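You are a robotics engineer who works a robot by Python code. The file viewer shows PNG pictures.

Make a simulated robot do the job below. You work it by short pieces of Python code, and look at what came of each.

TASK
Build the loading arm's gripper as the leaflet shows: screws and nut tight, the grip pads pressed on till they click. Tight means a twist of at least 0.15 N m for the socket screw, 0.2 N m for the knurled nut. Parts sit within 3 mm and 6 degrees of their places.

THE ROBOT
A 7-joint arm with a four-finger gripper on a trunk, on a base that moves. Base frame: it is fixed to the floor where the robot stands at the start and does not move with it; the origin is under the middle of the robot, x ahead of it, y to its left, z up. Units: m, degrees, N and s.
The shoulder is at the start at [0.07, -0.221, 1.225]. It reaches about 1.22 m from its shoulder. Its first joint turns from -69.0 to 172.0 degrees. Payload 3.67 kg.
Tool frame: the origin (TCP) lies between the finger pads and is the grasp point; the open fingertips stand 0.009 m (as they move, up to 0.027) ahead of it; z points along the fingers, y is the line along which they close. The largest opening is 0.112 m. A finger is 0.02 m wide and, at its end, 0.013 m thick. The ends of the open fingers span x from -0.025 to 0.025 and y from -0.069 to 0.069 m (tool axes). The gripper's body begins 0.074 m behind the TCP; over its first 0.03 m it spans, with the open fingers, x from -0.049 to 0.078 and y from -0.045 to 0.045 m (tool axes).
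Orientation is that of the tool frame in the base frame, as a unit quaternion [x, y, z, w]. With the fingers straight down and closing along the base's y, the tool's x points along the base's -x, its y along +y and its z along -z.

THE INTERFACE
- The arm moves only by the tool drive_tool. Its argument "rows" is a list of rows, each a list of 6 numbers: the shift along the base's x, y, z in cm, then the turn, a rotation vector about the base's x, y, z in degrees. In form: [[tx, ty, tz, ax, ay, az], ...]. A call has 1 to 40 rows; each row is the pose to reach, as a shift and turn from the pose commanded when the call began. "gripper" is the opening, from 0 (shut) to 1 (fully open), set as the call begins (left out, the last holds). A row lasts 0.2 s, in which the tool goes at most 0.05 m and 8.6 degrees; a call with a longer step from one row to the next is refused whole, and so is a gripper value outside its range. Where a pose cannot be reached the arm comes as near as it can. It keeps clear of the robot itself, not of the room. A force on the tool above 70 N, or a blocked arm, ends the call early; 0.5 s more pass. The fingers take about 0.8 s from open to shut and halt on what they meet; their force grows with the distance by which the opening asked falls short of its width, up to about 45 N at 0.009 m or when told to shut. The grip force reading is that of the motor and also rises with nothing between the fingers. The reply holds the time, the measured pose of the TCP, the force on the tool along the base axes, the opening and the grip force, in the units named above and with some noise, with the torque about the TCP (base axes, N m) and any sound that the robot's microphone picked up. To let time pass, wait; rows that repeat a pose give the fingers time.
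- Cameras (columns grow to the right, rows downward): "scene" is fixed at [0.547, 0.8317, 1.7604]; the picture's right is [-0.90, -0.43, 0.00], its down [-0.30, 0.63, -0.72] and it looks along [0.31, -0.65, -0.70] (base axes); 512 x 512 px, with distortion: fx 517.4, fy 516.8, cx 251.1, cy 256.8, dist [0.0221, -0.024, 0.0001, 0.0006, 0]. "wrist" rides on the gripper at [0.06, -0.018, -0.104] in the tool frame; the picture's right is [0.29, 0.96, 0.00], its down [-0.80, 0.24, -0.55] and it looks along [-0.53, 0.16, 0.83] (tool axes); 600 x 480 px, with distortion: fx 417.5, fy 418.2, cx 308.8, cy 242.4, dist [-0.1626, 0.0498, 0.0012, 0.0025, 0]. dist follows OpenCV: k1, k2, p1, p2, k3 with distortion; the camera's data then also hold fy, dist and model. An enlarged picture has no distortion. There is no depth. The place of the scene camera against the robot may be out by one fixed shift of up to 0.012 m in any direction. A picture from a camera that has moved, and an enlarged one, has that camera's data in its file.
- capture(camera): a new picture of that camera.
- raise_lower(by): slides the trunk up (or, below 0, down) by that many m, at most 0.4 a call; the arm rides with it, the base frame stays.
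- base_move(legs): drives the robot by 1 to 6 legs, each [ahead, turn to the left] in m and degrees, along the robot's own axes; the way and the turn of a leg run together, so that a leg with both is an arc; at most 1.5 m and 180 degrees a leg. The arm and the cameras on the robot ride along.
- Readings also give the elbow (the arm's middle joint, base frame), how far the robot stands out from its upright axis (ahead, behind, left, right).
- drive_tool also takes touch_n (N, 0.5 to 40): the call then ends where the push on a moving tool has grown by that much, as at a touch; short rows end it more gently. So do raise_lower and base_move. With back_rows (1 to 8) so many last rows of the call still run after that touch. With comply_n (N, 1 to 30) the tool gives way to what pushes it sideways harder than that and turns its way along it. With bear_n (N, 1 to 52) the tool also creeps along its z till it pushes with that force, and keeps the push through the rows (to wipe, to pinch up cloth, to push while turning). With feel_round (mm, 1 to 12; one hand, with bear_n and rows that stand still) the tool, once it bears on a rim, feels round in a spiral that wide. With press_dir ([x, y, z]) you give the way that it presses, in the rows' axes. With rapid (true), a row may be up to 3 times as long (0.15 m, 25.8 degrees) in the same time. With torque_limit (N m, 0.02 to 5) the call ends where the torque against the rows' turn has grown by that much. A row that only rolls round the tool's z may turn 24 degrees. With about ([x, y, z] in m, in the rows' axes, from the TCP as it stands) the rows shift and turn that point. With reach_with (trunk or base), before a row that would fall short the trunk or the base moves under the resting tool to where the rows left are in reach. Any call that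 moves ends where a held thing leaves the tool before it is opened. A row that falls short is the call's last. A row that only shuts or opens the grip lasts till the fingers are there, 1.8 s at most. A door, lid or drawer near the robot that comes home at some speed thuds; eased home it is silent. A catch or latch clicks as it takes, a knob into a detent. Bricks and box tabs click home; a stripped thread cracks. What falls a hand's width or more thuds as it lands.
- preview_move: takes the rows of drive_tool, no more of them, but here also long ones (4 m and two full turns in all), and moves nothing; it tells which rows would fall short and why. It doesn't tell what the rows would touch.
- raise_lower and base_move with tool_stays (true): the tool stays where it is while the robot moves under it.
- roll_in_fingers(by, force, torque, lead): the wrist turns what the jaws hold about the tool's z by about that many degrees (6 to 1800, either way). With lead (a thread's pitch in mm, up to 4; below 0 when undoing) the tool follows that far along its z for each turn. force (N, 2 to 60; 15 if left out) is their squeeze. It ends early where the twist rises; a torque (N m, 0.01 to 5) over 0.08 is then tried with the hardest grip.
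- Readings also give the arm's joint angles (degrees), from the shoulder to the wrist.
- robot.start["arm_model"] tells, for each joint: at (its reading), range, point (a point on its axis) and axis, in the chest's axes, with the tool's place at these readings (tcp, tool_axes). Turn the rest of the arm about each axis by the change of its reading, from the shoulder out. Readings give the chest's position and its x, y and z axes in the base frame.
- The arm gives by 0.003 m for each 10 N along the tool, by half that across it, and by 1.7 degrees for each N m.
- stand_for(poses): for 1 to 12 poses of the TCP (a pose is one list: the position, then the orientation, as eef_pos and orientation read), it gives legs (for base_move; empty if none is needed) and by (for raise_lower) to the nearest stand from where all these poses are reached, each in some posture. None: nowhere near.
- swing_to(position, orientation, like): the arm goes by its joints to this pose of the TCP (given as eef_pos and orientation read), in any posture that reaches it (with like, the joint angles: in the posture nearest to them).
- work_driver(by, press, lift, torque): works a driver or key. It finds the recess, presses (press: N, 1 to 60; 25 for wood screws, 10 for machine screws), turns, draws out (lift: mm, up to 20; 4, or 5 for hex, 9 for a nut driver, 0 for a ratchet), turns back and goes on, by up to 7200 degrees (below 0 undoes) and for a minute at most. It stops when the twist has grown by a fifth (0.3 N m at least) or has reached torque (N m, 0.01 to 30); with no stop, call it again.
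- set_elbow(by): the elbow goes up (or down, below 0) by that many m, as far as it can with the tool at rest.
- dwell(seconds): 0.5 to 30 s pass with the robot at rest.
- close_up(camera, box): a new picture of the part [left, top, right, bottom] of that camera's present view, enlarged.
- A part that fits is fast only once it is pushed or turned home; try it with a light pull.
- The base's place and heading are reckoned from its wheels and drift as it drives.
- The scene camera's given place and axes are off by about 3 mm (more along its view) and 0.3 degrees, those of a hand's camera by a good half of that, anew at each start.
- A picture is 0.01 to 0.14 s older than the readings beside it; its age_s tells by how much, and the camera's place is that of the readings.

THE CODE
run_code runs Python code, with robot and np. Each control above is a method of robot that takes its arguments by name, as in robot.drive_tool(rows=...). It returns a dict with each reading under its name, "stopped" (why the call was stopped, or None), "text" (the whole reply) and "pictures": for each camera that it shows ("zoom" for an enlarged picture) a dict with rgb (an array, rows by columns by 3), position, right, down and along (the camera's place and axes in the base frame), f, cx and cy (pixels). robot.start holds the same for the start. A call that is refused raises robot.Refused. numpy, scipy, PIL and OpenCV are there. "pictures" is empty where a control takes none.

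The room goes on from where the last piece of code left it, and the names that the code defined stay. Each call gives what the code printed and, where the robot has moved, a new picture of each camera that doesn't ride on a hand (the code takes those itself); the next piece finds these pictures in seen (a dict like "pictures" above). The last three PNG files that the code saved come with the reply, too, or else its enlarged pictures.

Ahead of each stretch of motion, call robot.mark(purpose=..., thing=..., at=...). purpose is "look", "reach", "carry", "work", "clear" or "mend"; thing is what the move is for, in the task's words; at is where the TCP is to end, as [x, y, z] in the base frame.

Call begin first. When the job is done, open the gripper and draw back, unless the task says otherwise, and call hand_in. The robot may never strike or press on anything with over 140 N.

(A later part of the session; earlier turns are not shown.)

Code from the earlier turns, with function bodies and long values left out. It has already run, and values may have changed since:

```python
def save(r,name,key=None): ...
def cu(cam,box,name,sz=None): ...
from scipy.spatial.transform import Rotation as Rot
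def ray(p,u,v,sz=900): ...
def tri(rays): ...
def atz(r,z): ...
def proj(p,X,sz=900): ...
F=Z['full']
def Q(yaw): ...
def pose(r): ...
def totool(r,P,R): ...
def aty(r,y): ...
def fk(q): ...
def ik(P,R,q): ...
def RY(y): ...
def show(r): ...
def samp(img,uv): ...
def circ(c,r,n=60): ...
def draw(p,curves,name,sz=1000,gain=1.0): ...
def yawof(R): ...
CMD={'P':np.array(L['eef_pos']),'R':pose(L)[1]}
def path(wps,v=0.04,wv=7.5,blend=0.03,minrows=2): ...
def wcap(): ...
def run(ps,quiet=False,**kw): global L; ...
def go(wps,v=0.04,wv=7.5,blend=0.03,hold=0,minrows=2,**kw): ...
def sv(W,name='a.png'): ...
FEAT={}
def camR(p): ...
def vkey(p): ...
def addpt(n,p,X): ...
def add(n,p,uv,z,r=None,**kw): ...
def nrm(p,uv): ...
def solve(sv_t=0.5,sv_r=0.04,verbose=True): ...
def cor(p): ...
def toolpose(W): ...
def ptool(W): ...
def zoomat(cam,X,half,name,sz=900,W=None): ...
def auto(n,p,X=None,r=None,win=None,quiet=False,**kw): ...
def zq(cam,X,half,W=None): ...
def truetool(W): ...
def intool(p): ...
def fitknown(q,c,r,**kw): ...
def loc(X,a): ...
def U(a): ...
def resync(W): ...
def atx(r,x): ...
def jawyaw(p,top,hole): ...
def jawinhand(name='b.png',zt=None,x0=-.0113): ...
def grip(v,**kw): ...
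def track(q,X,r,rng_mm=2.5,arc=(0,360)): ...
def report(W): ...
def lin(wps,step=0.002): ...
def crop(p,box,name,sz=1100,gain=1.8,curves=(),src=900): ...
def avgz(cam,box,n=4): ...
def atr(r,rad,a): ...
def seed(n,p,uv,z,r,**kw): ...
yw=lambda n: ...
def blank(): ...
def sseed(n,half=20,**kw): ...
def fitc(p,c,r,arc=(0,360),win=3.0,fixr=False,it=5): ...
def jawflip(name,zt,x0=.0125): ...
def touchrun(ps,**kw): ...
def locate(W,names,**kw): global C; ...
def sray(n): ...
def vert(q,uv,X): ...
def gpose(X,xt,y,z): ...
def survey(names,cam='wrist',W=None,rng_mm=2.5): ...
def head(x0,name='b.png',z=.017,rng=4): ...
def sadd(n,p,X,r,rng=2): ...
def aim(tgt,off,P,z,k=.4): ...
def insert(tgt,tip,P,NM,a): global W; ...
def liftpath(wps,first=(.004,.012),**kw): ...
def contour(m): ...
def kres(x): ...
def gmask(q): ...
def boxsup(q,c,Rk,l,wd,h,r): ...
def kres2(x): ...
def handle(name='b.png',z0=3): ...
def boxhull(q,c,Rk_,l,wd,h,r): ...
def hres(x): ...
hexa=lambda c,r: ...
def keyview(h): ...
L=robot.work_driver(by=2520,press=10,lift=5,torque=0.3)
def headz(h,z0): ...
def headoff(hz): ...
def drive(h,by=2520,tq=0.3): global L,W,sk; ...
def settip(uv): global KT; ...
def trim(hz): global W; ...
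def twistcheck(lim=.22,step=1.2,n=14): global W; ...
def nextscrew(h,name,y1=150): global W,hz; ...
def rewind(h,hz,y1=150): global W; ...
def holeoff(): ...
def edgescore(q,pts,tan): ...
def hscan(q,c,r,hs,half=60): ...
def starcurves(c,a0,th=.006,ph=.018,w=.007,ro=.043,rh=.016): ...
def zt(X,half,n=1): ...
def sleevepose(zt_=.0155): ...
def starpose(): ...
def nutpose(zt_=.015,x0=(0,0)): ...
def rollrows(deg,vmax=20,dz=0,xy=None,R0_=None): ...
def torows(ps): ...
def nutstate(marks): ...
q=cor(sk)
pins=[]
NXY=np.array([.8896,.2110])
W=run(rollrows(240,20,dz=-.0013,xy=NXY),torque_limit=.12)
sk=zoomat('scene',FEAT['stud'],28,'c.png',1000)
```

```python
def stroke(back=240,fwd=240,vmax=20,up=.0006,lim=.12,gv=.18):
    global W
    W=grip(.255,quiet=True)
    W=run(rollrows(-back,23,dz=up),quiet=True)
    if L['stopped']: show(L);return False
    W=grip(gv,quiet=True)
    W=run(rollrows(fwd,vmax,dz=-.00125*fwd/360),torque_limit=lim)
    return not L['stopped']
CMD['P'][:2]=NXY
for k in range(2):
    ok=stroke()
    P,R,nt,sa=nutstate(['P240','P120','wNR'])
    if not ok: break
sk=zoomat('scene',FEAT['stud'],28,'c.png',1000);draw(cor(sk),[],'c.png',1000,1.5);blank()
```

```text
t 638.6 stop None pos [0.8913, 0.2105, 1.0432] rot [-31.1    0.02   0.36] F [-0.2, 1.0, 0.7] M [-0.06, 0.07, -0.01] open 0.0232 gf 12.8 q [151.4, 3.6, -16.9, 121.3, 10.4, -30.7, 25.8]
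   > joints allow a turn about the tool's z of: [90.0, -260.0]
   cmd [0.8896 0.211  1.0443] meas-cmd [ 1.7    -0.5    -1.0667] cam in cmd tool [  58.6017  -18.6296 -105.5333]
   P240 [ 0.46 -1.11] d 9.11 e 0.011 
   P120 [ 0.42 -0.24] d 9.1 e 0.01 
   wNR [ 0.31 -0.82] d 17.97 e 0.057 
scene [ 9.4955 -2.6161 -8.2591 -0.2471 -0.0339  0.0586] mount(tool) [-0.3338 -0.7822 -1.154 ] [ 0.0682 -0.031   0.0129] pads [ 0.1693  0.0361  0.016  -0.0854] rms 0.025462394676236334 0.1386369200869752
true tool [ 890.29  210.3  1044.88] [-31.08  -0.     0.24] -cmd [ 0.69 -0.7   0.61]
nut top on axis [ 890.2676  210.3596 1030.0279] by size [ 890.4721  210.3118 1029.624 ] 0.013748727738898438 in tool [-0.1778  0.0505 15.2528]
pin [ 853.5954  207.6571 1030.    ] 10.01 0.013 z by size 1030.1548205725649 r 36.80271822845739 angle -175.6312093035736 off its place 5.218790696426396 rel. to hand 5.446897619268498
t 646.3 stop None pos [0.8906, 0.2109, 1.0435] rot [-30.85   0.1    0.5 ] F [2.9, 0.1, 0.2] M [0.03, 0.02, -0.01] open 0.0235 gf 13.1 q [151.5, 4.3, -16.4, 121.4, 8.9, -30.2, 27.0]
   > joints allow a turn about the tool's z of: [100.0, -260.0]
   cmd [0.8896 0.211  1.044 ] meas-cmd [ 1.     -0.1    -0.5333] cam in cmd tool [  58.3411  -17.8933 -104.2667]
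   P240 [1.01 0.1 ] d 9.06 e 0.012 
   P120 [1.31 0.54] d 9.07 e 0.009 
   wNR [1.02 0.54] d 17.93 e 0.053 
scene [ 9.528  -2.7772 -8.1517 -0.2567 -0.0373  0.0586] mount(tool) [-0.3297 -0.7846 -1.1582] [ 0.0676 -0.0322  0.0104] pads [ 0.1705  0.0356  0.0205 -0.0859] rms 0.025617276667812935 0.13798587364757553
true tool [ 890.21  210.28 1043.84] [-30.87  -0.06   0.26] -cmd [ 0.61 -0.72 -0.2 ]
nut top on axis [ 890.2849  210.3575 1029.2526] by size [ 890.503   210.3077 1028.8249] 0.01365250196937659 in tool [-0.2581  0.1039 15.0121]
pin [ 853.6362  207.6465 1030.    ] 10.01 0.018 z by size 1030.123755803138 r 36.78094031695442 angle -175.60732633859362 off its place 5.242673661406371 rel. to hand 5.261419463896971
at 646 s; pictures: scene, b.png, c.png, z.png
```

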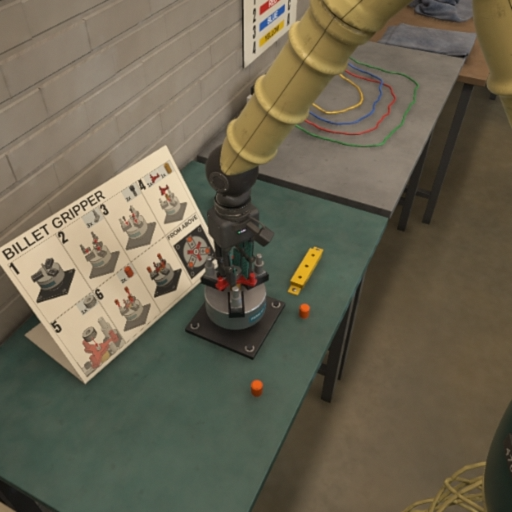

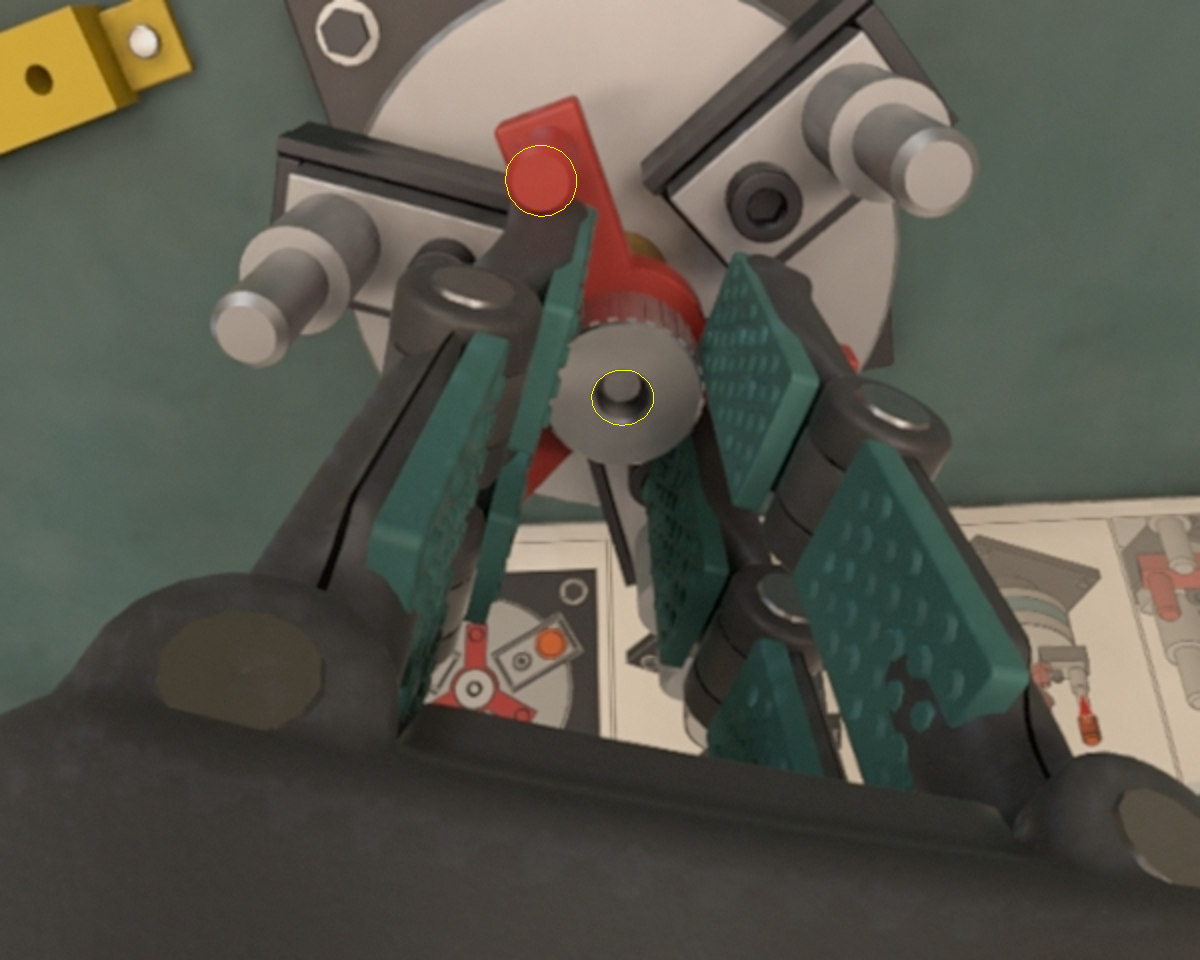

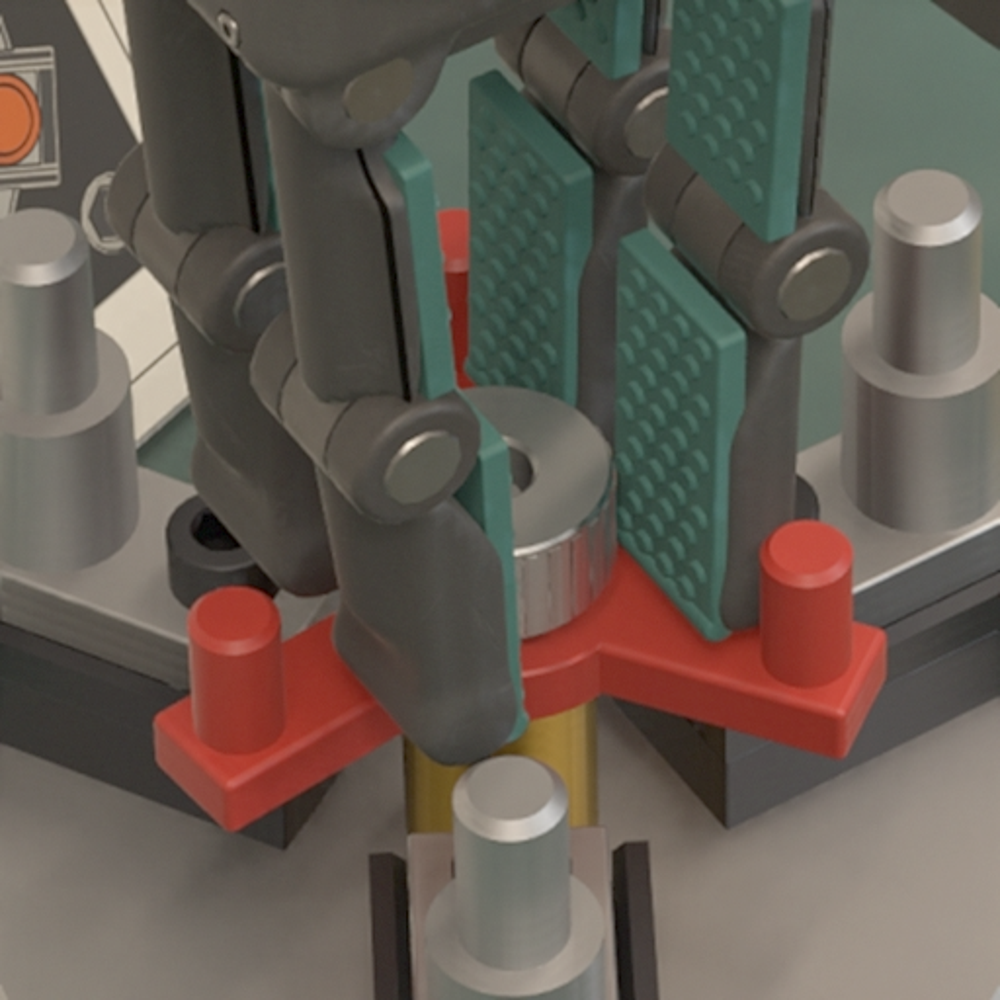

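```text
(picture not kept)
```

```python
W=grip(.255,quiet=True)
W=run(rollrows(-240,23,dz=.0008),quiet=True);print(L['stopped'])
W=grip(.18,quiet=True)
def anglerows(steps):
    P0,R0_=CMD['P'].copy(),CMD['R'].copy()
    return [(P0-[0,0,.00125*a/360],Rot.from_euler('z',-a,degrees=True).as_matrix()@R0_) for a in np.cumsum(steps)]
st=[8,16,20,20,20,16,12,8,6,5]+[3.8]*30;print(sum(st))
W=run(anglerows(st),torque_limit=.1)
ptool(W);sv(W,'b.png')
sk=zoomat('scene',FEAT['stud'],28,'c.png',1000);draw(cor(sk),[],'c.png',1000,1.5);blank()
```

```text
None
245.0
t 658.9 stop None pos [0.8905, 0.2095, 1.0439] rot [-35.64  -0.04   0.11] F [-0.9, 0.2, 0.3] M [-0.09, -0.01, 0.0] open 0.0233 gf 13.2 q [151.4, 4.0, -16.6, 121.4, 9.4, -30.3, 31.3]
   > joints allow a turn about the tool's z of: [100.0, -270.0]
   cmd [0.8896 0.211  1.044 ] meas-cmd [ 0.9    -1.5    -0.0826] cam in cmd tool [  59.1626  -19.1161 -104.1174]
   tool by cam [ 889.8  210.1 1044.1] [-35.5   -0.05   0.15] -cmd [ 0.2 -0.9  0.1]
at 659 s; pictures: scene, b.png, c.png, z.png
```

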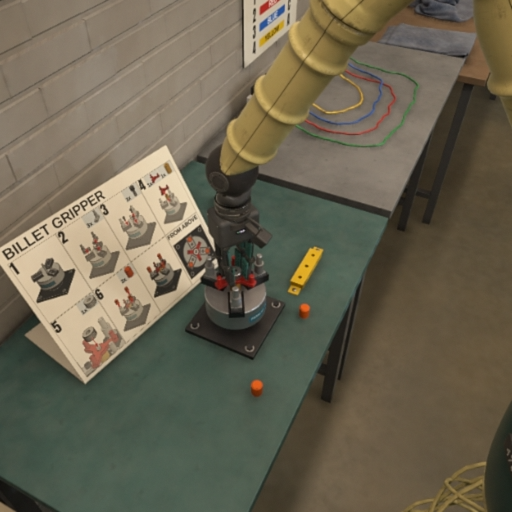

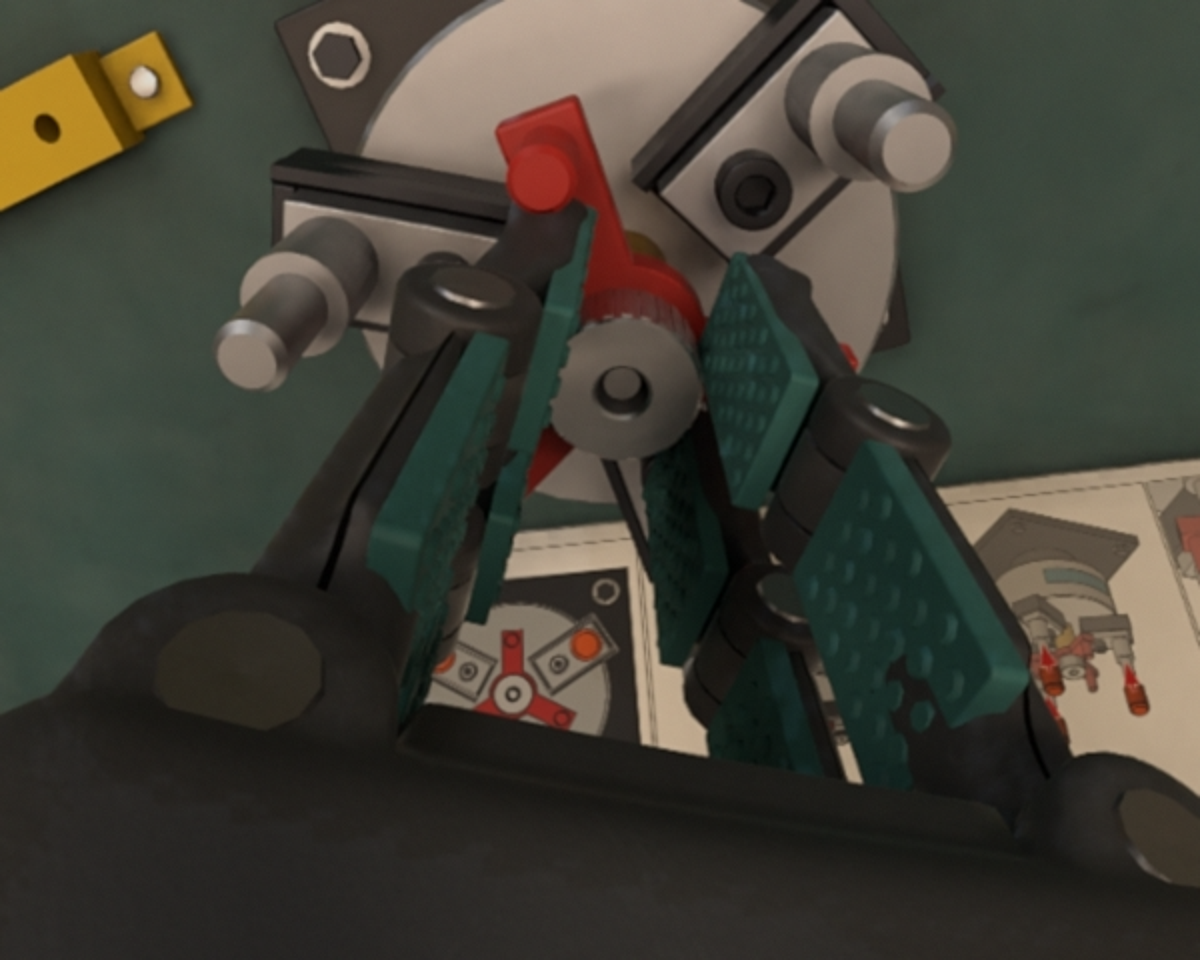

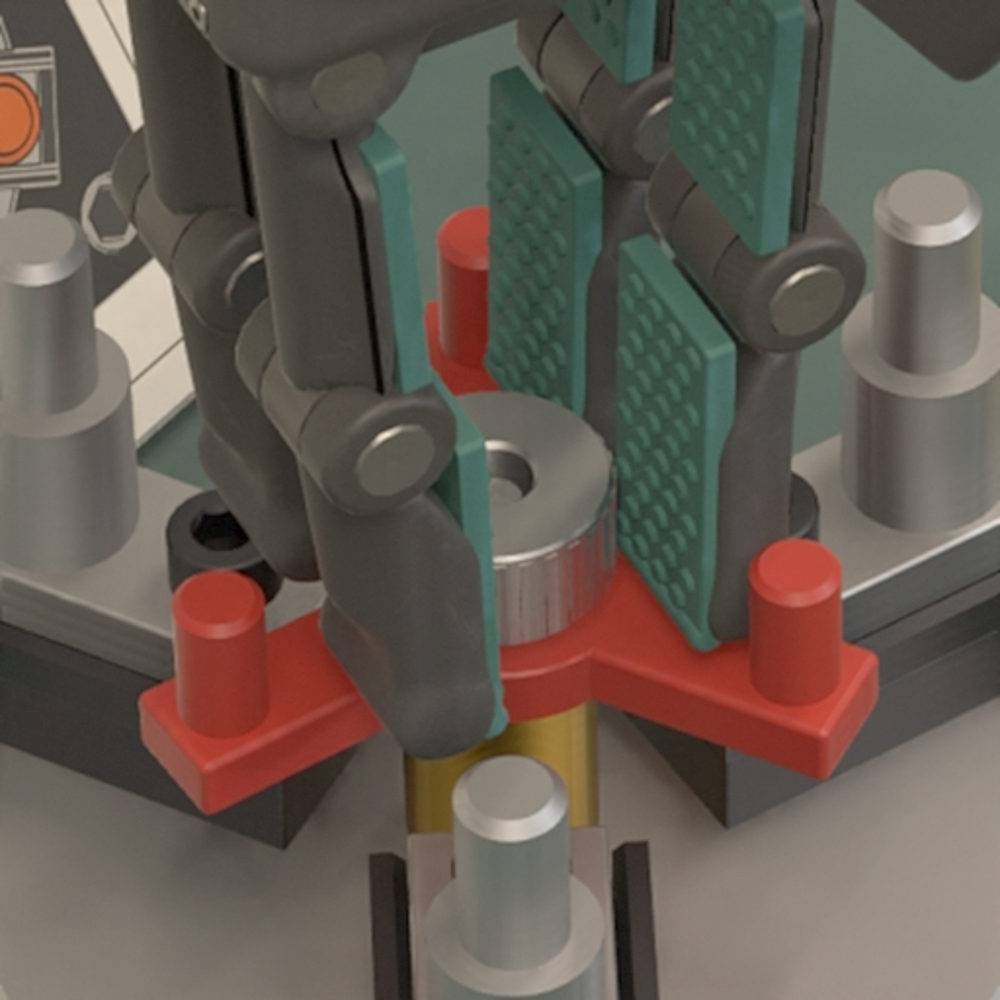

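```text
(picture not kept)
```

```python
P,R,nt,sa=nutstate(['P240','P120','wNR'])
W=run(anglerows([3]*25),torque_limit=.09)
ptool(W)
if L['stopped']: resync(W)
P,R,nt,sa=nutstate(['P240','P120','wNR'])
sk=zoomat('scene',FEAT['stud'],28,'c.png',1000);draw(cor(sk),[],'c.png',1000,1.5);blank()
```

```text
P240 [-0.45 -0.11] d 9.0 e 0.012 
   P120 [-0.5  -0.35] d 8.99 e 0.009 
   wNR [-0.49 -0.17] d 17.89 e 0.052 
scene [ 9.5241 -2.7853 -8.1359 -0.2578 -0.0371  0.0587] mount(tool) [-0.3271 -0.7828 -1.1576] [ 0.0667 -0.0322  0.011 ] pads [ 0.1712  0.0359  0.0188 -0.0859] rms 0.02546757993447977 0.13840911841127762
true tool [ 890.2   210.34 1044.37] [-35.5   -0.08   0.15] -cmd [ 0.6  -0.66  0.39]
nut top on axis [ 890.2719  210.3713 1028.3586] by size [ 890.5138  210.2941 1027.8681] 0.013110880389468615 in tool [-0.2924  0.0966 16.5012]
pin [ 853.5214  210.649  1030.    ] 10.01 0.017 z by size 1030.1044868882434 r 36.779055915590966 angle 179.70397484668825 off its place 0.5539748466882486 rel. to hand 5.207463806817401
t 664.3 stop None pos [0.8905, 0.2096, 1.0436] rot [-110.78   -0.19    0.13] F [-1.9, -1.2, 2.1] M [0.03, 0.02, 0.01] open 0.0233 gf 12.6 q [145.8, -10.1, -26.7, 121.4, 39.5, -37.0, 79.9]
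   > joints allow a turn about the tool's z of: [20.0, -340.0]
   cmd [0.8896 0.211  1.0437] meas-cmd [ 0.9    -1.4    -0.1222] cam in cmd tool [  58.7838  -16.4399 -104.1778]
   tool by cam [ 890.7  209.4 1043.8] [-110.85   -0.14    0.06] -cmd [ 1.1 -1.6  0.1]
   P240 [ 0.4  -0.72] d 9.02 e 0.016 
   P120 [ 0.68 -0.9 ] d 9.0 e 0.01 
   wNR [3.22 3.07] d 18.05 e 1.0 REJECTED
scene [ 9.5051 -2.7634 -8.1219 -0.255  -0.0373  0.0563] mount(tool) [-0.3242 -0.7922 -1.1784] [ 0.0699 -0.0313  0.0085] pads [ 0.178   0.036   0.0329 -0.0874] rms 0.025757662306752728 0.13765419291987327
true tool [ 890.25  210.33 1044.08] [-110.79   -0.12    0.09] -cmd [ 0.65 -0.67  0.36]
nut top on axis [ 890.2668  210.4315 1028.3227] by size [ 890.2391  209.9185 1027.3246] 0.0069223047321092385 in tool [-0.4267  0.1169 16.7525]
pin [ 881.2409  245.9249 1030.    ] 10.01 0.013 z by size 1030.1592346253508 r 36.63524257949457 angle 104.32849789893555 off its place 45.17849789893555 rel. to hand 5.123448632140253
at 664 s; pictures: scene, b.png, c.png, z.png
```

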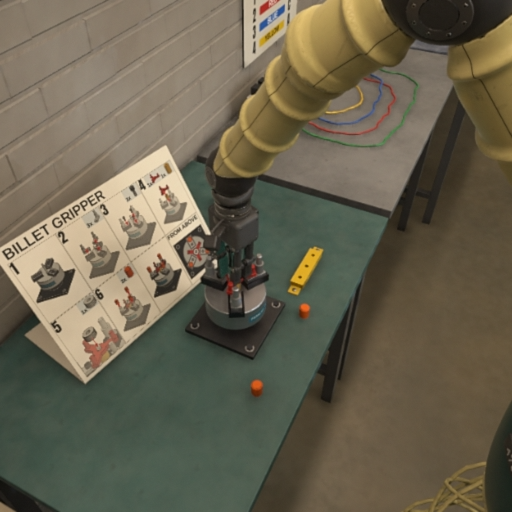

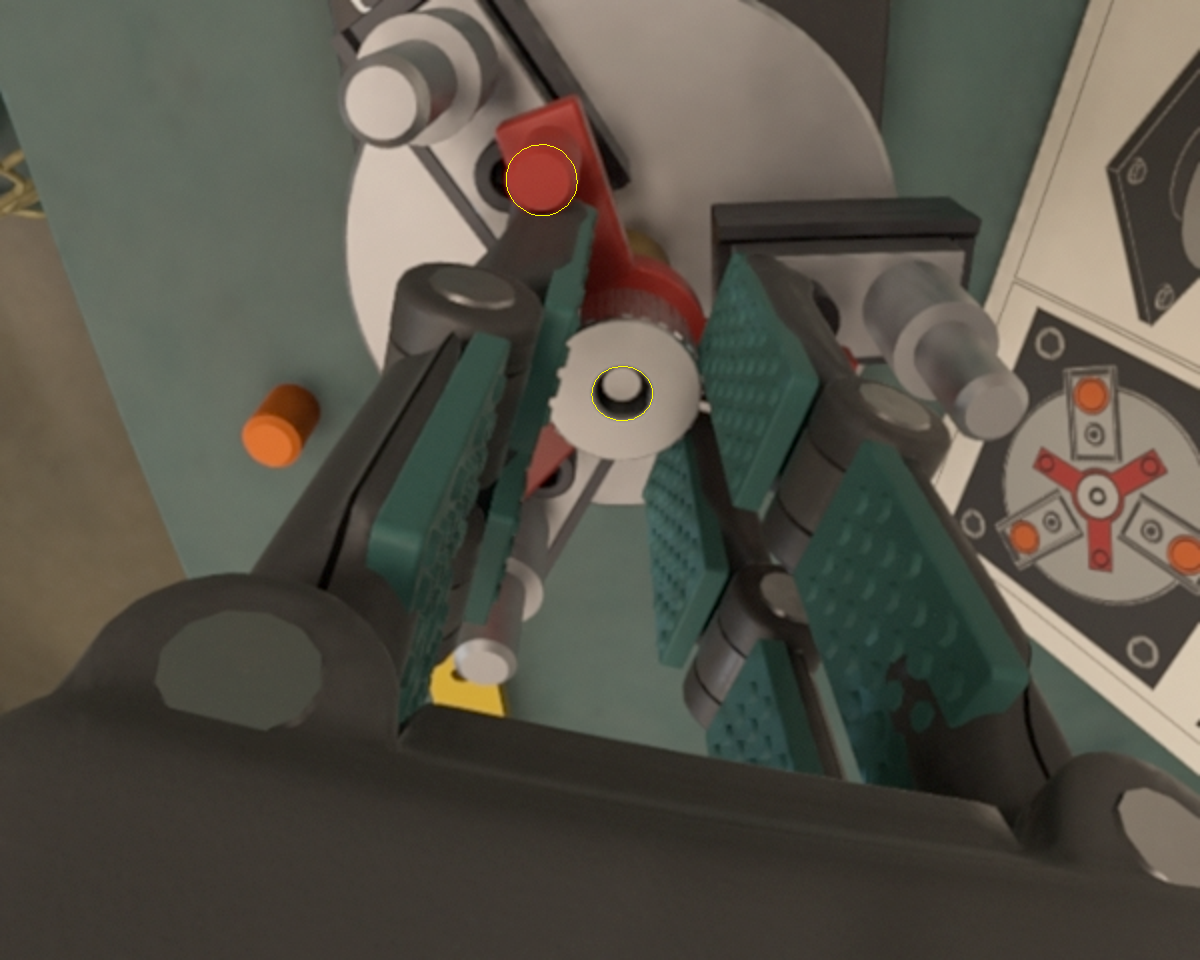

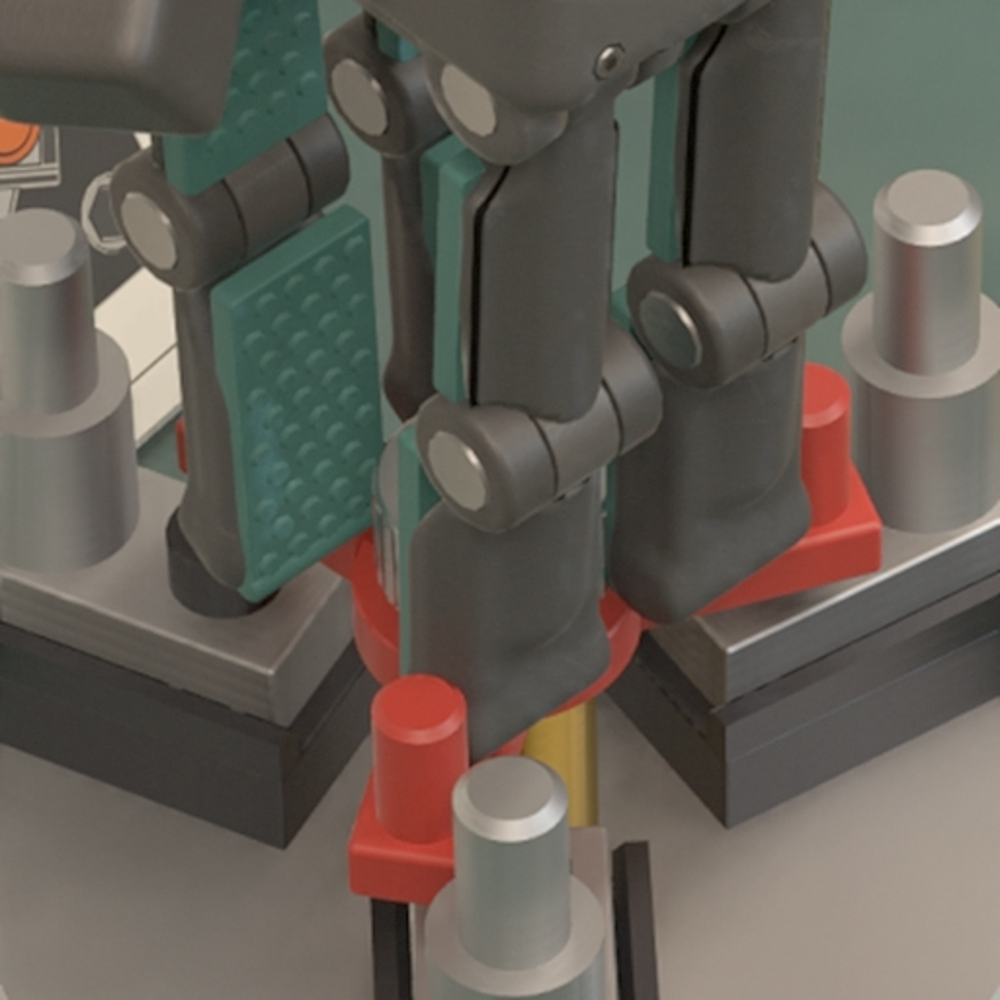

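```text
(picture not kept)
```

```python
W=grip(.255,quiet=True)
W=run(rollrows(-150,23,dz=.0002),quiet=True);print(L['stopped'])
W=grip(.18,quiet=True)
P,R,nt,sa=nutstate(['P240','P120','P0'])
PB,RB=CMD['P'].copy(),CMD['R'].copy()
W=run(anglerows([3]*40),torque_limit=.09)
ptool(W)
if L['stopped']: resync(W)
P,R,nt,sa=nutstate(['P240','P120','P0'])
sk=zoomat('scene',FEAT['stud'],28,'c.png',1000);draw(cor(sk),[],'c.png',1000,1.5);blank()
```

```text
None
   P240 [-0.93  0.25] d 8.98 e 1.0 REJECTED
   P120 [ 0.2  -3.87] d 9.01 e 1.0 REJECTED
   P0 [-3.07  0.65] d 9.11 e 1.0 REJECTED
scene [ 9.5051 -2.7634 -8.1219 -0.255  -0.0373  0.0563] mount(tool) [-0.3242 -0.7922 -1.1784] [ 0.0699 -0.0313  0.0085] pads [ 0.178   0.036   0.0329 -0.0874] rms 0.0257576616243995 0.13765414810566398
true tool [ 889.32  210.69 1043.46] [39.52  0.   -0.04] -cmd [-0.28 -0.31 -0.46]
nut top on axis [ 889.5181  210.943  1027.1821] by size [ 889.4513  210.8404 1027.4188] 0.013183211140106038 in tool [-0.1999  0.0389 16.0428]
pin [ 874.5882  178.0651 1030.    ] 9.99 0.017 z by size 1029.9137501887637 r 35.97962168016659 angle -115.90579997822223 off its place -55.05579997822224 rel. to hand -5.425335875897815
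t 676.0 stop None pos [0.8912, 0.2112, 1.0436] rot [-80.51  -0.06   0.25] F [0.3, -4.0, 0.6] M [0.03, 0.03, 0.0] open 0.0234 gf 12.0 q [148.4, -4.3, -22.3, 121.3, 28.2, -33.4, 59.6]
   > joints allow a turn about the tool's z of: [50.0, -310.0]
   cmd [0.8896 0.211  1.0435] meas-cmd [1.6    0.2    0.0944] cam in cmd tool [  59.1806  -18.5804 -104.1944]
   tool by cam [ 889.1  210.4 1043.5] [-80.64   0.07   0.16] -cmd [-0.5 -0.6  0. ]
   P240 [-1.95  1.54] d 9.14 e 1.0 REJECTED
   P120 [-0.96  0.22] d 9.02 e 1.0 REJECTED
   P0 [2.1  0.56] d 9.03 e 0.211 REJECTED
scene [ 9.5051 -2.7634 -8.1219 -0.255  -0.0373  0.0563] mount(tool) [-0.3242 -0.7922 -1.1784] [ 0.0699 -0.0313  0.0085] pads [ 0.178   0.036   0.0329 -0.0874] rms 0.025757656197720896 0.1376541228545957
true tool [ 889.1   210.41 1043.52] [-80.64   0.07   0.16] -cmd [-0.5  -0.59  0.01]
nut top on axis [ 889.3218  209.9305 1026.7387] by size [ 889.1804  210.2099 1027.348 ] 0.01384030503421476 in tool [-0.2566  0.0548 16.1677]
pin [ 863.348  236.638 1030.   ] 10.01 0.018 z by size 1030.1561322408381 r 37.599250671099306 angle 135.80892424111133 off its place -43.34107575888868 rel. to hand 6.444377640379059
at 676 s; pictures: scene, b.png, c.png, z.png
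```

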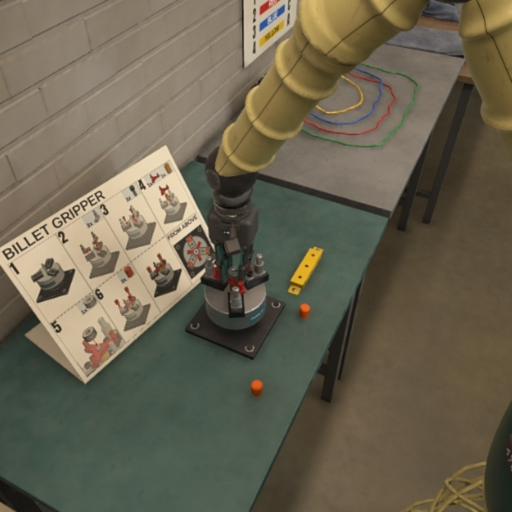

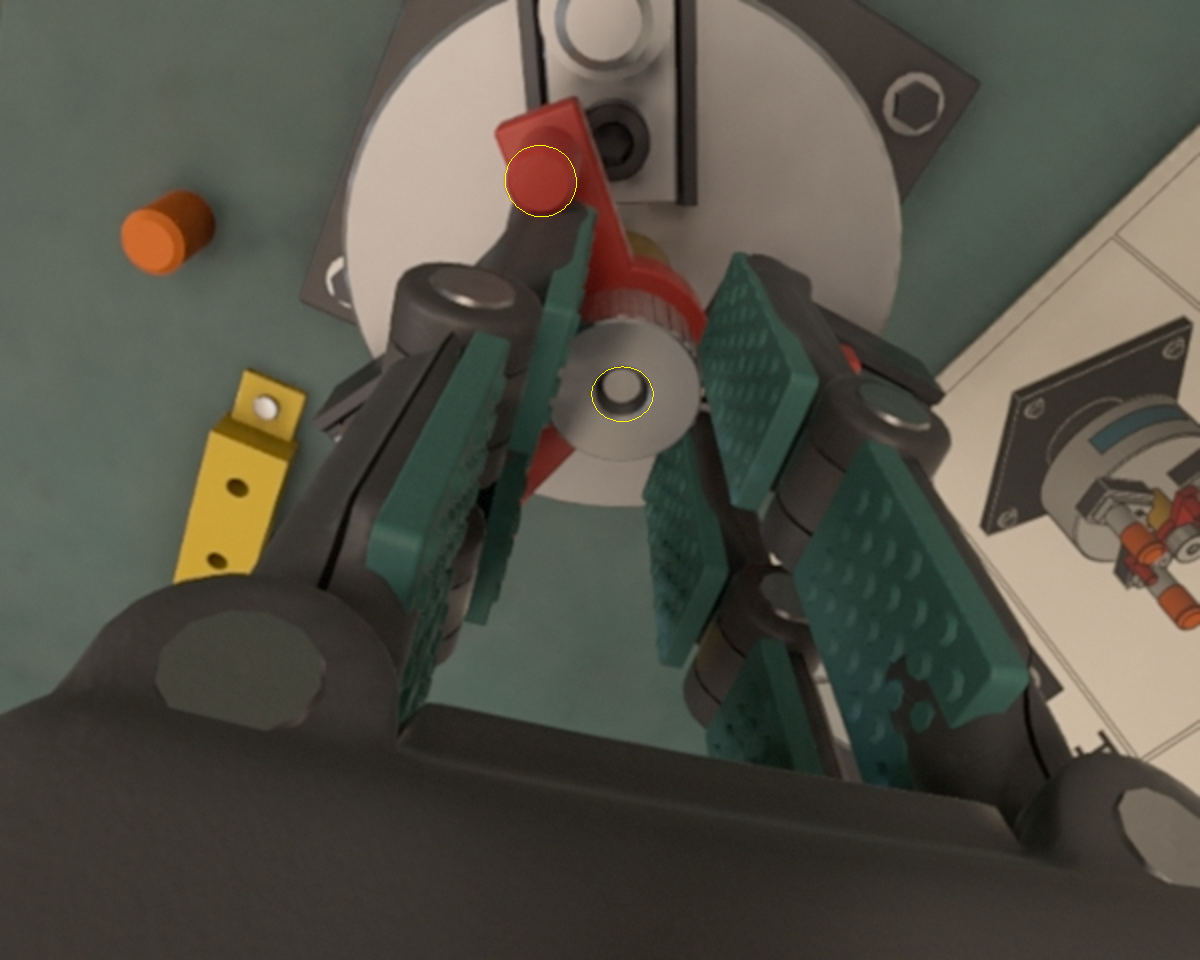

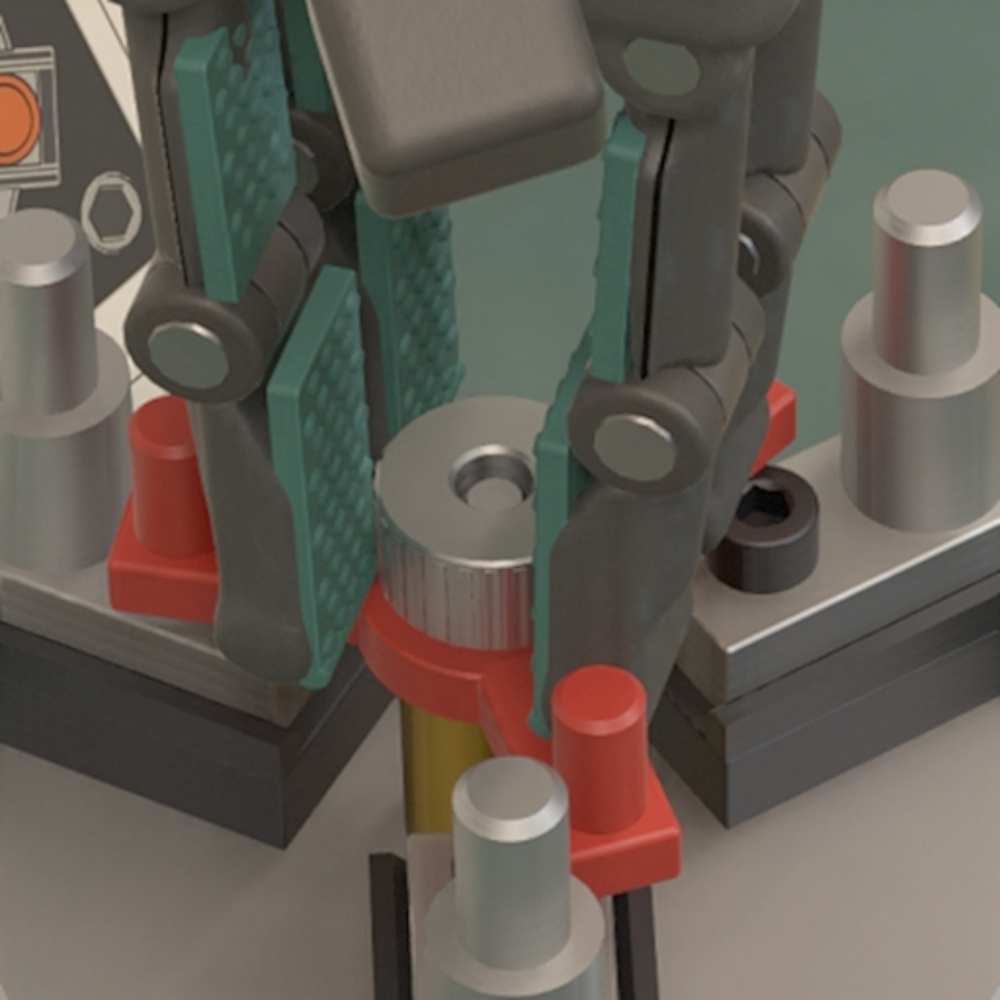

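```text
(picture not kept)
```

```python
P,R=locate(W,['pad2','wFL'],rng_mm=3)
u,v=proj(cor(F),FEAT['stud']-[0,0,.008],None)[0];box=[int(u-9),int(v-7),int(u+9),int(v+11)]
sq=cor(avgz('scene',box,4));draw(sq,[],'c.png',1100,1.5)
X=np.r_[FEAT['stud'][:2],1.0273];q=cor(zq('wrist',X+R@np.array([.006,0,.004]),75,W));c,r,e=track(q,X,.005,2);c2,r2,e2=track(q,FEAT['stud'],.003,1);c3,r3,e3=fitc(q,c,.0127,win=2,arc=(230,350))
print(c*1000,r*2000,e,c2*1000,r2*2000,e2,c3*1000,r3*2000,e3)
cs,rs,es=track(sq,X,.005,1.5);print('scene bore',cs*1000,rs*2000,es)
print(tri([(q['position'],(c-q['position'])/np.linalg.norm(c-q['position'])),(sq['position'],(cs-sq['position'])/np.linalg.norm(cs-sq['position']))]),FEAT['stud'])
draw(q,[circ(c,r),circ(c2,r2)],'a.png',1100,1.5);blank()
```

```text
pad2 [-1.53  0.89] d 15.99 e 0.027 
   wFL [-0.94 -0.4 ] d 17.91 e 0.056 
scene [ 9.4743 -2.8035 -8.1008 -0.2572 -0.0385  0.0605] mount(tool) [-0.3191 -0.7891 -1.1761] [ 0.0674 -0.0298  0.0069] pads [ 0.1796  0.036   0.0278 -0.0872] rms 0.0261088196360178 0.13850464661170814
true tool [ 890.36  210.47 1043.74] [-80.36   0.08   0.13] -cmd [ 0.76 -0.53  0.24]
[ 890.4919  210.1322 1027.3   ] 10.008300018000789 0.009400220955917275 [ 890.4096  210.2878 1024.4896] 6.0415990027581685 0.017776483935235607 [ 890.6655  209.6245 1027.3   ] 24.699692638072438 0.04961837894170616
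scene bore [ 890.3244  210.1172 1027.3   ] 9.899098682055858 0.1282642747997443
(array([0.8905, 0.21  , 1.0271]), [np.float64(0.08), np.float64(0.08)]) [0.8903 0.2104 1.0245]
at 676 s; pictures: c.png, a.png, z.png
```

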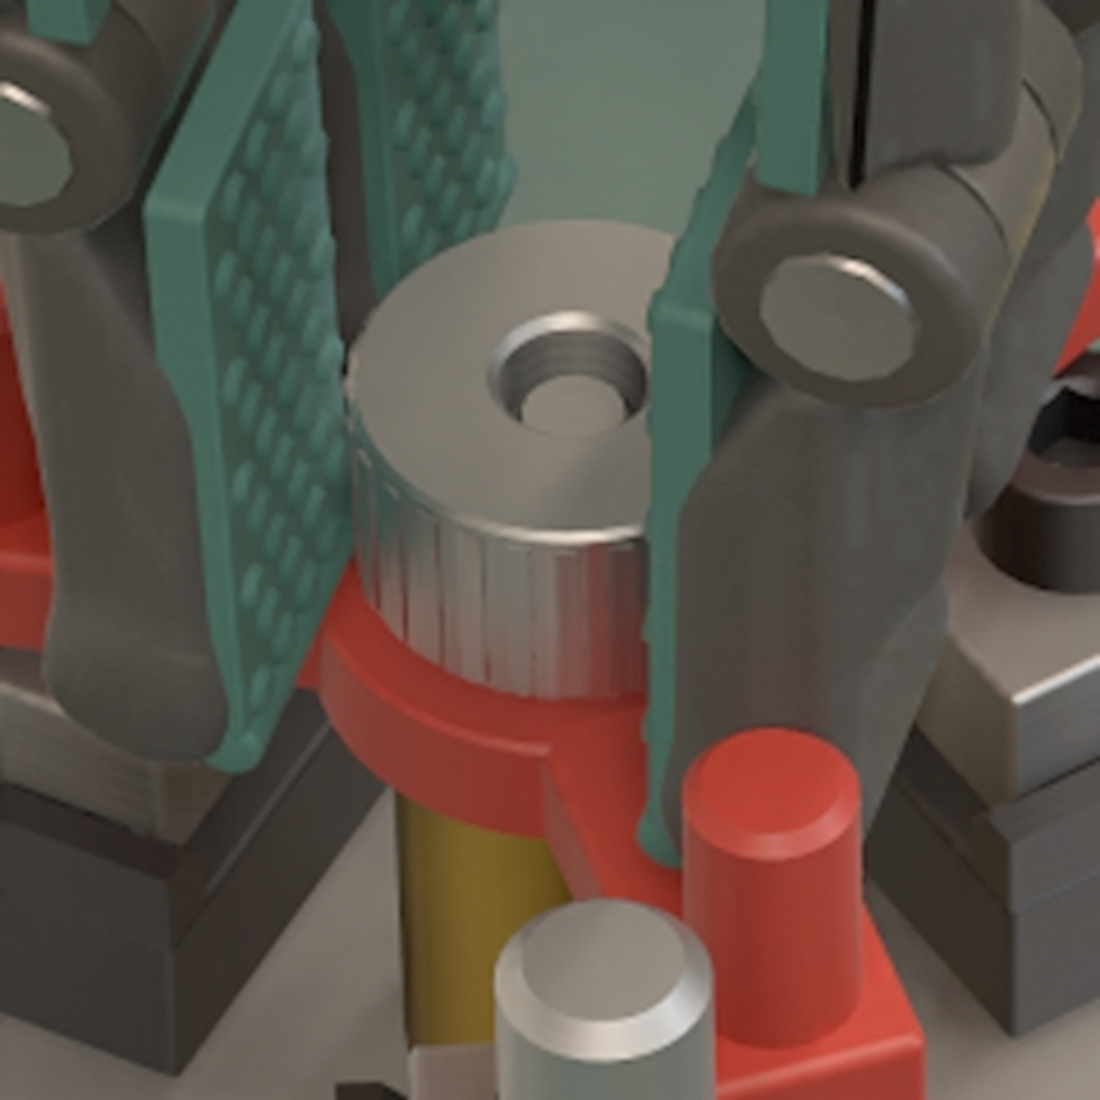

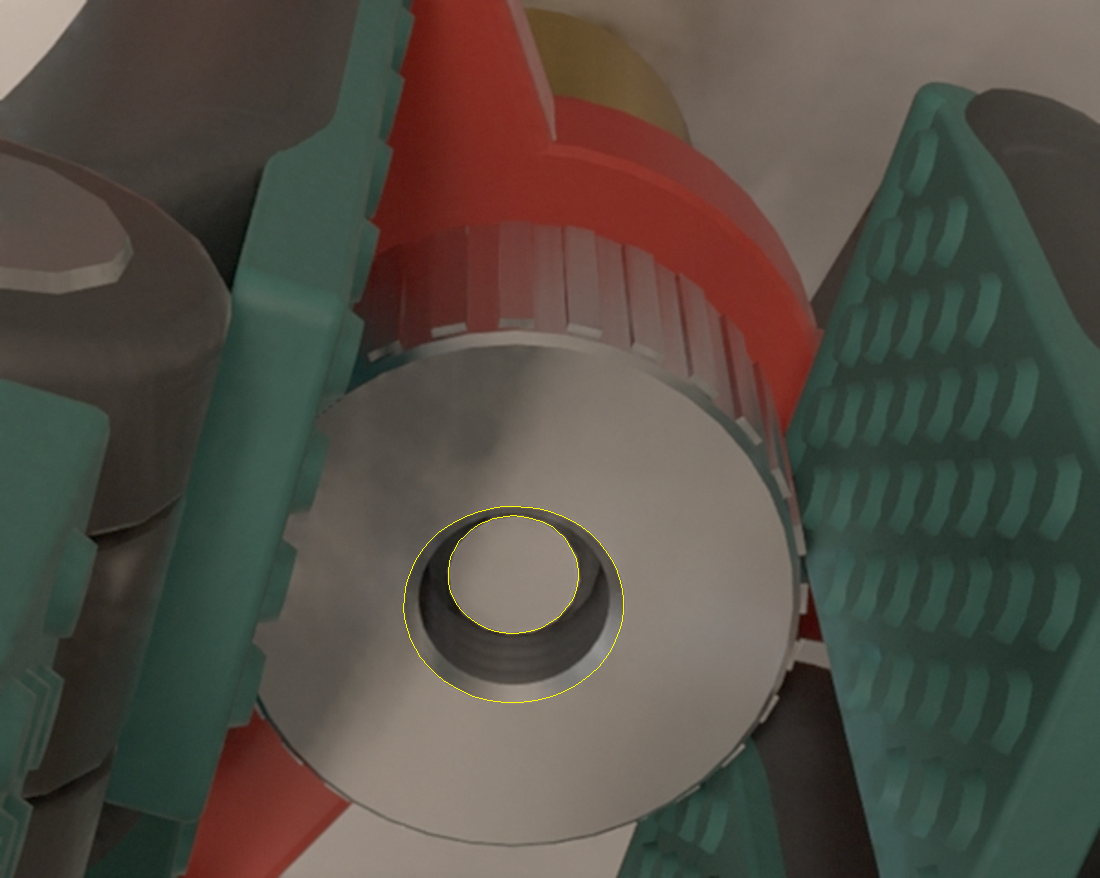

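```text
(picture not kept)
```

```python
W=grip(.255,quiet=True)
W=run(rollrows(-130,23,dz=.0002),quiet=True);print(L['stopped'])
W=grip(.17)
PB,RB=CMD['P'].copy(),CMD['R'].copy()
W=run(anglerows([3]*40),torque_limit=.09)
ptool(W)
if L['stopped']: resync(W)
sv(W,'b.png')
sk=zoomat('scene',FEAT['stud'],28,'c.png',1000);draw(cor(sk),[],'c.png',1000,1.5);blank()
```

```text
None
t 679.2 stop None pos [0.8904, 0.2107, 1.0428] rot [49.54  0.16 -0.2 ] F [-2.7, 1.6, 0.2] M [0.02, 0.03, 0.02] open 0.0235 gf 19.8 q [154.5, 19.9, -6.5, 121.2, -27.9, -33.5, -20.2]
   > mean force: [-1.88, 1.29, 0.47]
   > joints allow a turn about the tool's z of: [180.0, -180.0]
   cmd [0.8896 0.211  1.0437] meas-cmd [ 0.8    -0.3    -0.9056] cam in cmd tool [  59.2007  -18.7363 -102.7944]
t 683.2 stop stopped in row 18: the torque grew by the amount asked; the commanded pose is now the measured one pos [0.8913, 0.2109, 1.0428] rot [ 0.8   0.23 -0.  ] F [-0.7, -1.1, 0.6] M [0.0, 0.01, 0.0] open 0.0235 gf 19.7 q [152.8, 10.4, -12.4, 121.2, -6.7, -30.4, 9.7]
   > joints allow a turn about the tool's z of: [130.0, -230.0]
   > stopped in row 18: the torque grew by the amount asked; the commanded pose is now the measured one
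   cmd [0.8896 0.211  1.0433] meas-cmd [ 1.7    -0.1    -0.4889] cam in cmd tool [   0.9593  -61.4356 -104.3111]
   tool by cam [ 890.9  210.2 1043.5] [ 0.59  0.12 -0.01] -cmd [ 1.3 -0.8  0.2]
at 683 s; pictures: scene, b.png, c.png, z.png
```

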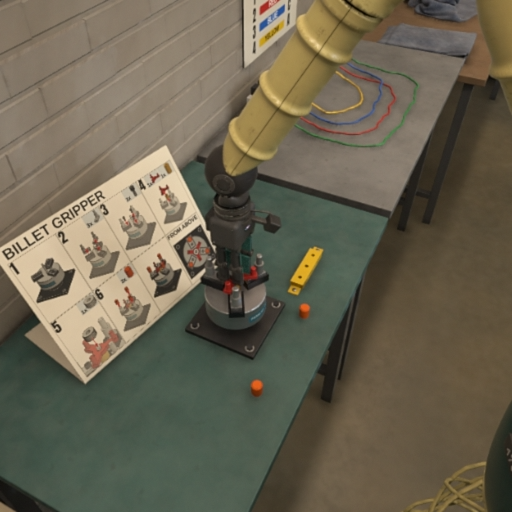

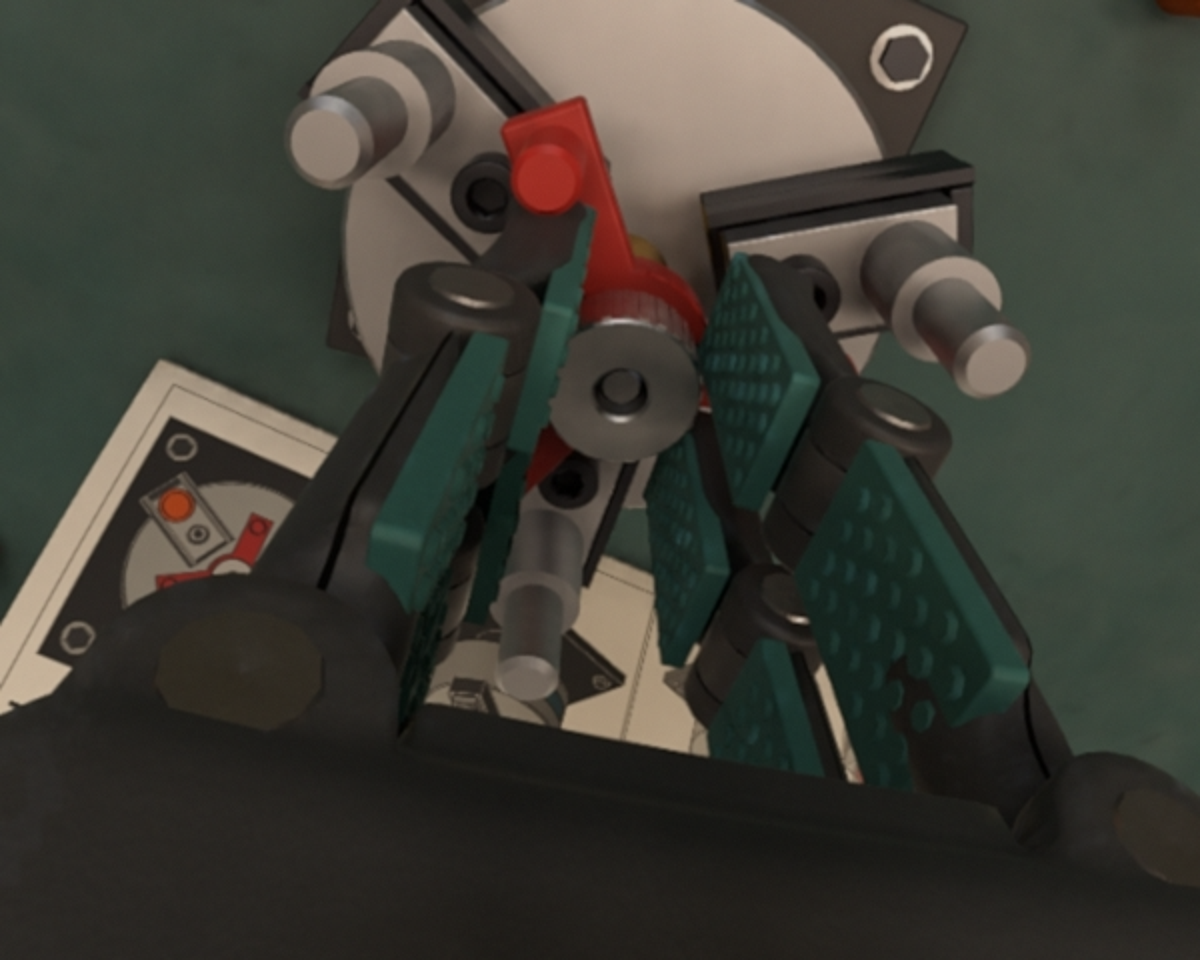

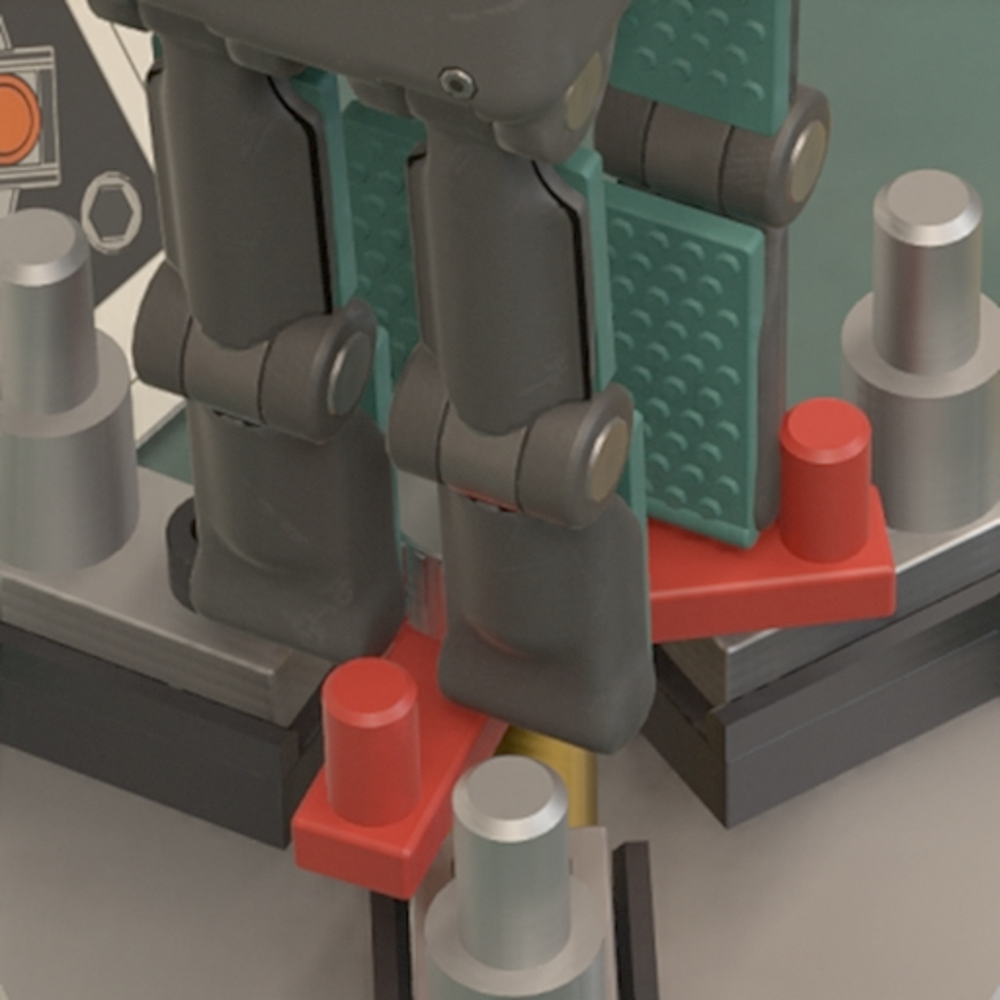

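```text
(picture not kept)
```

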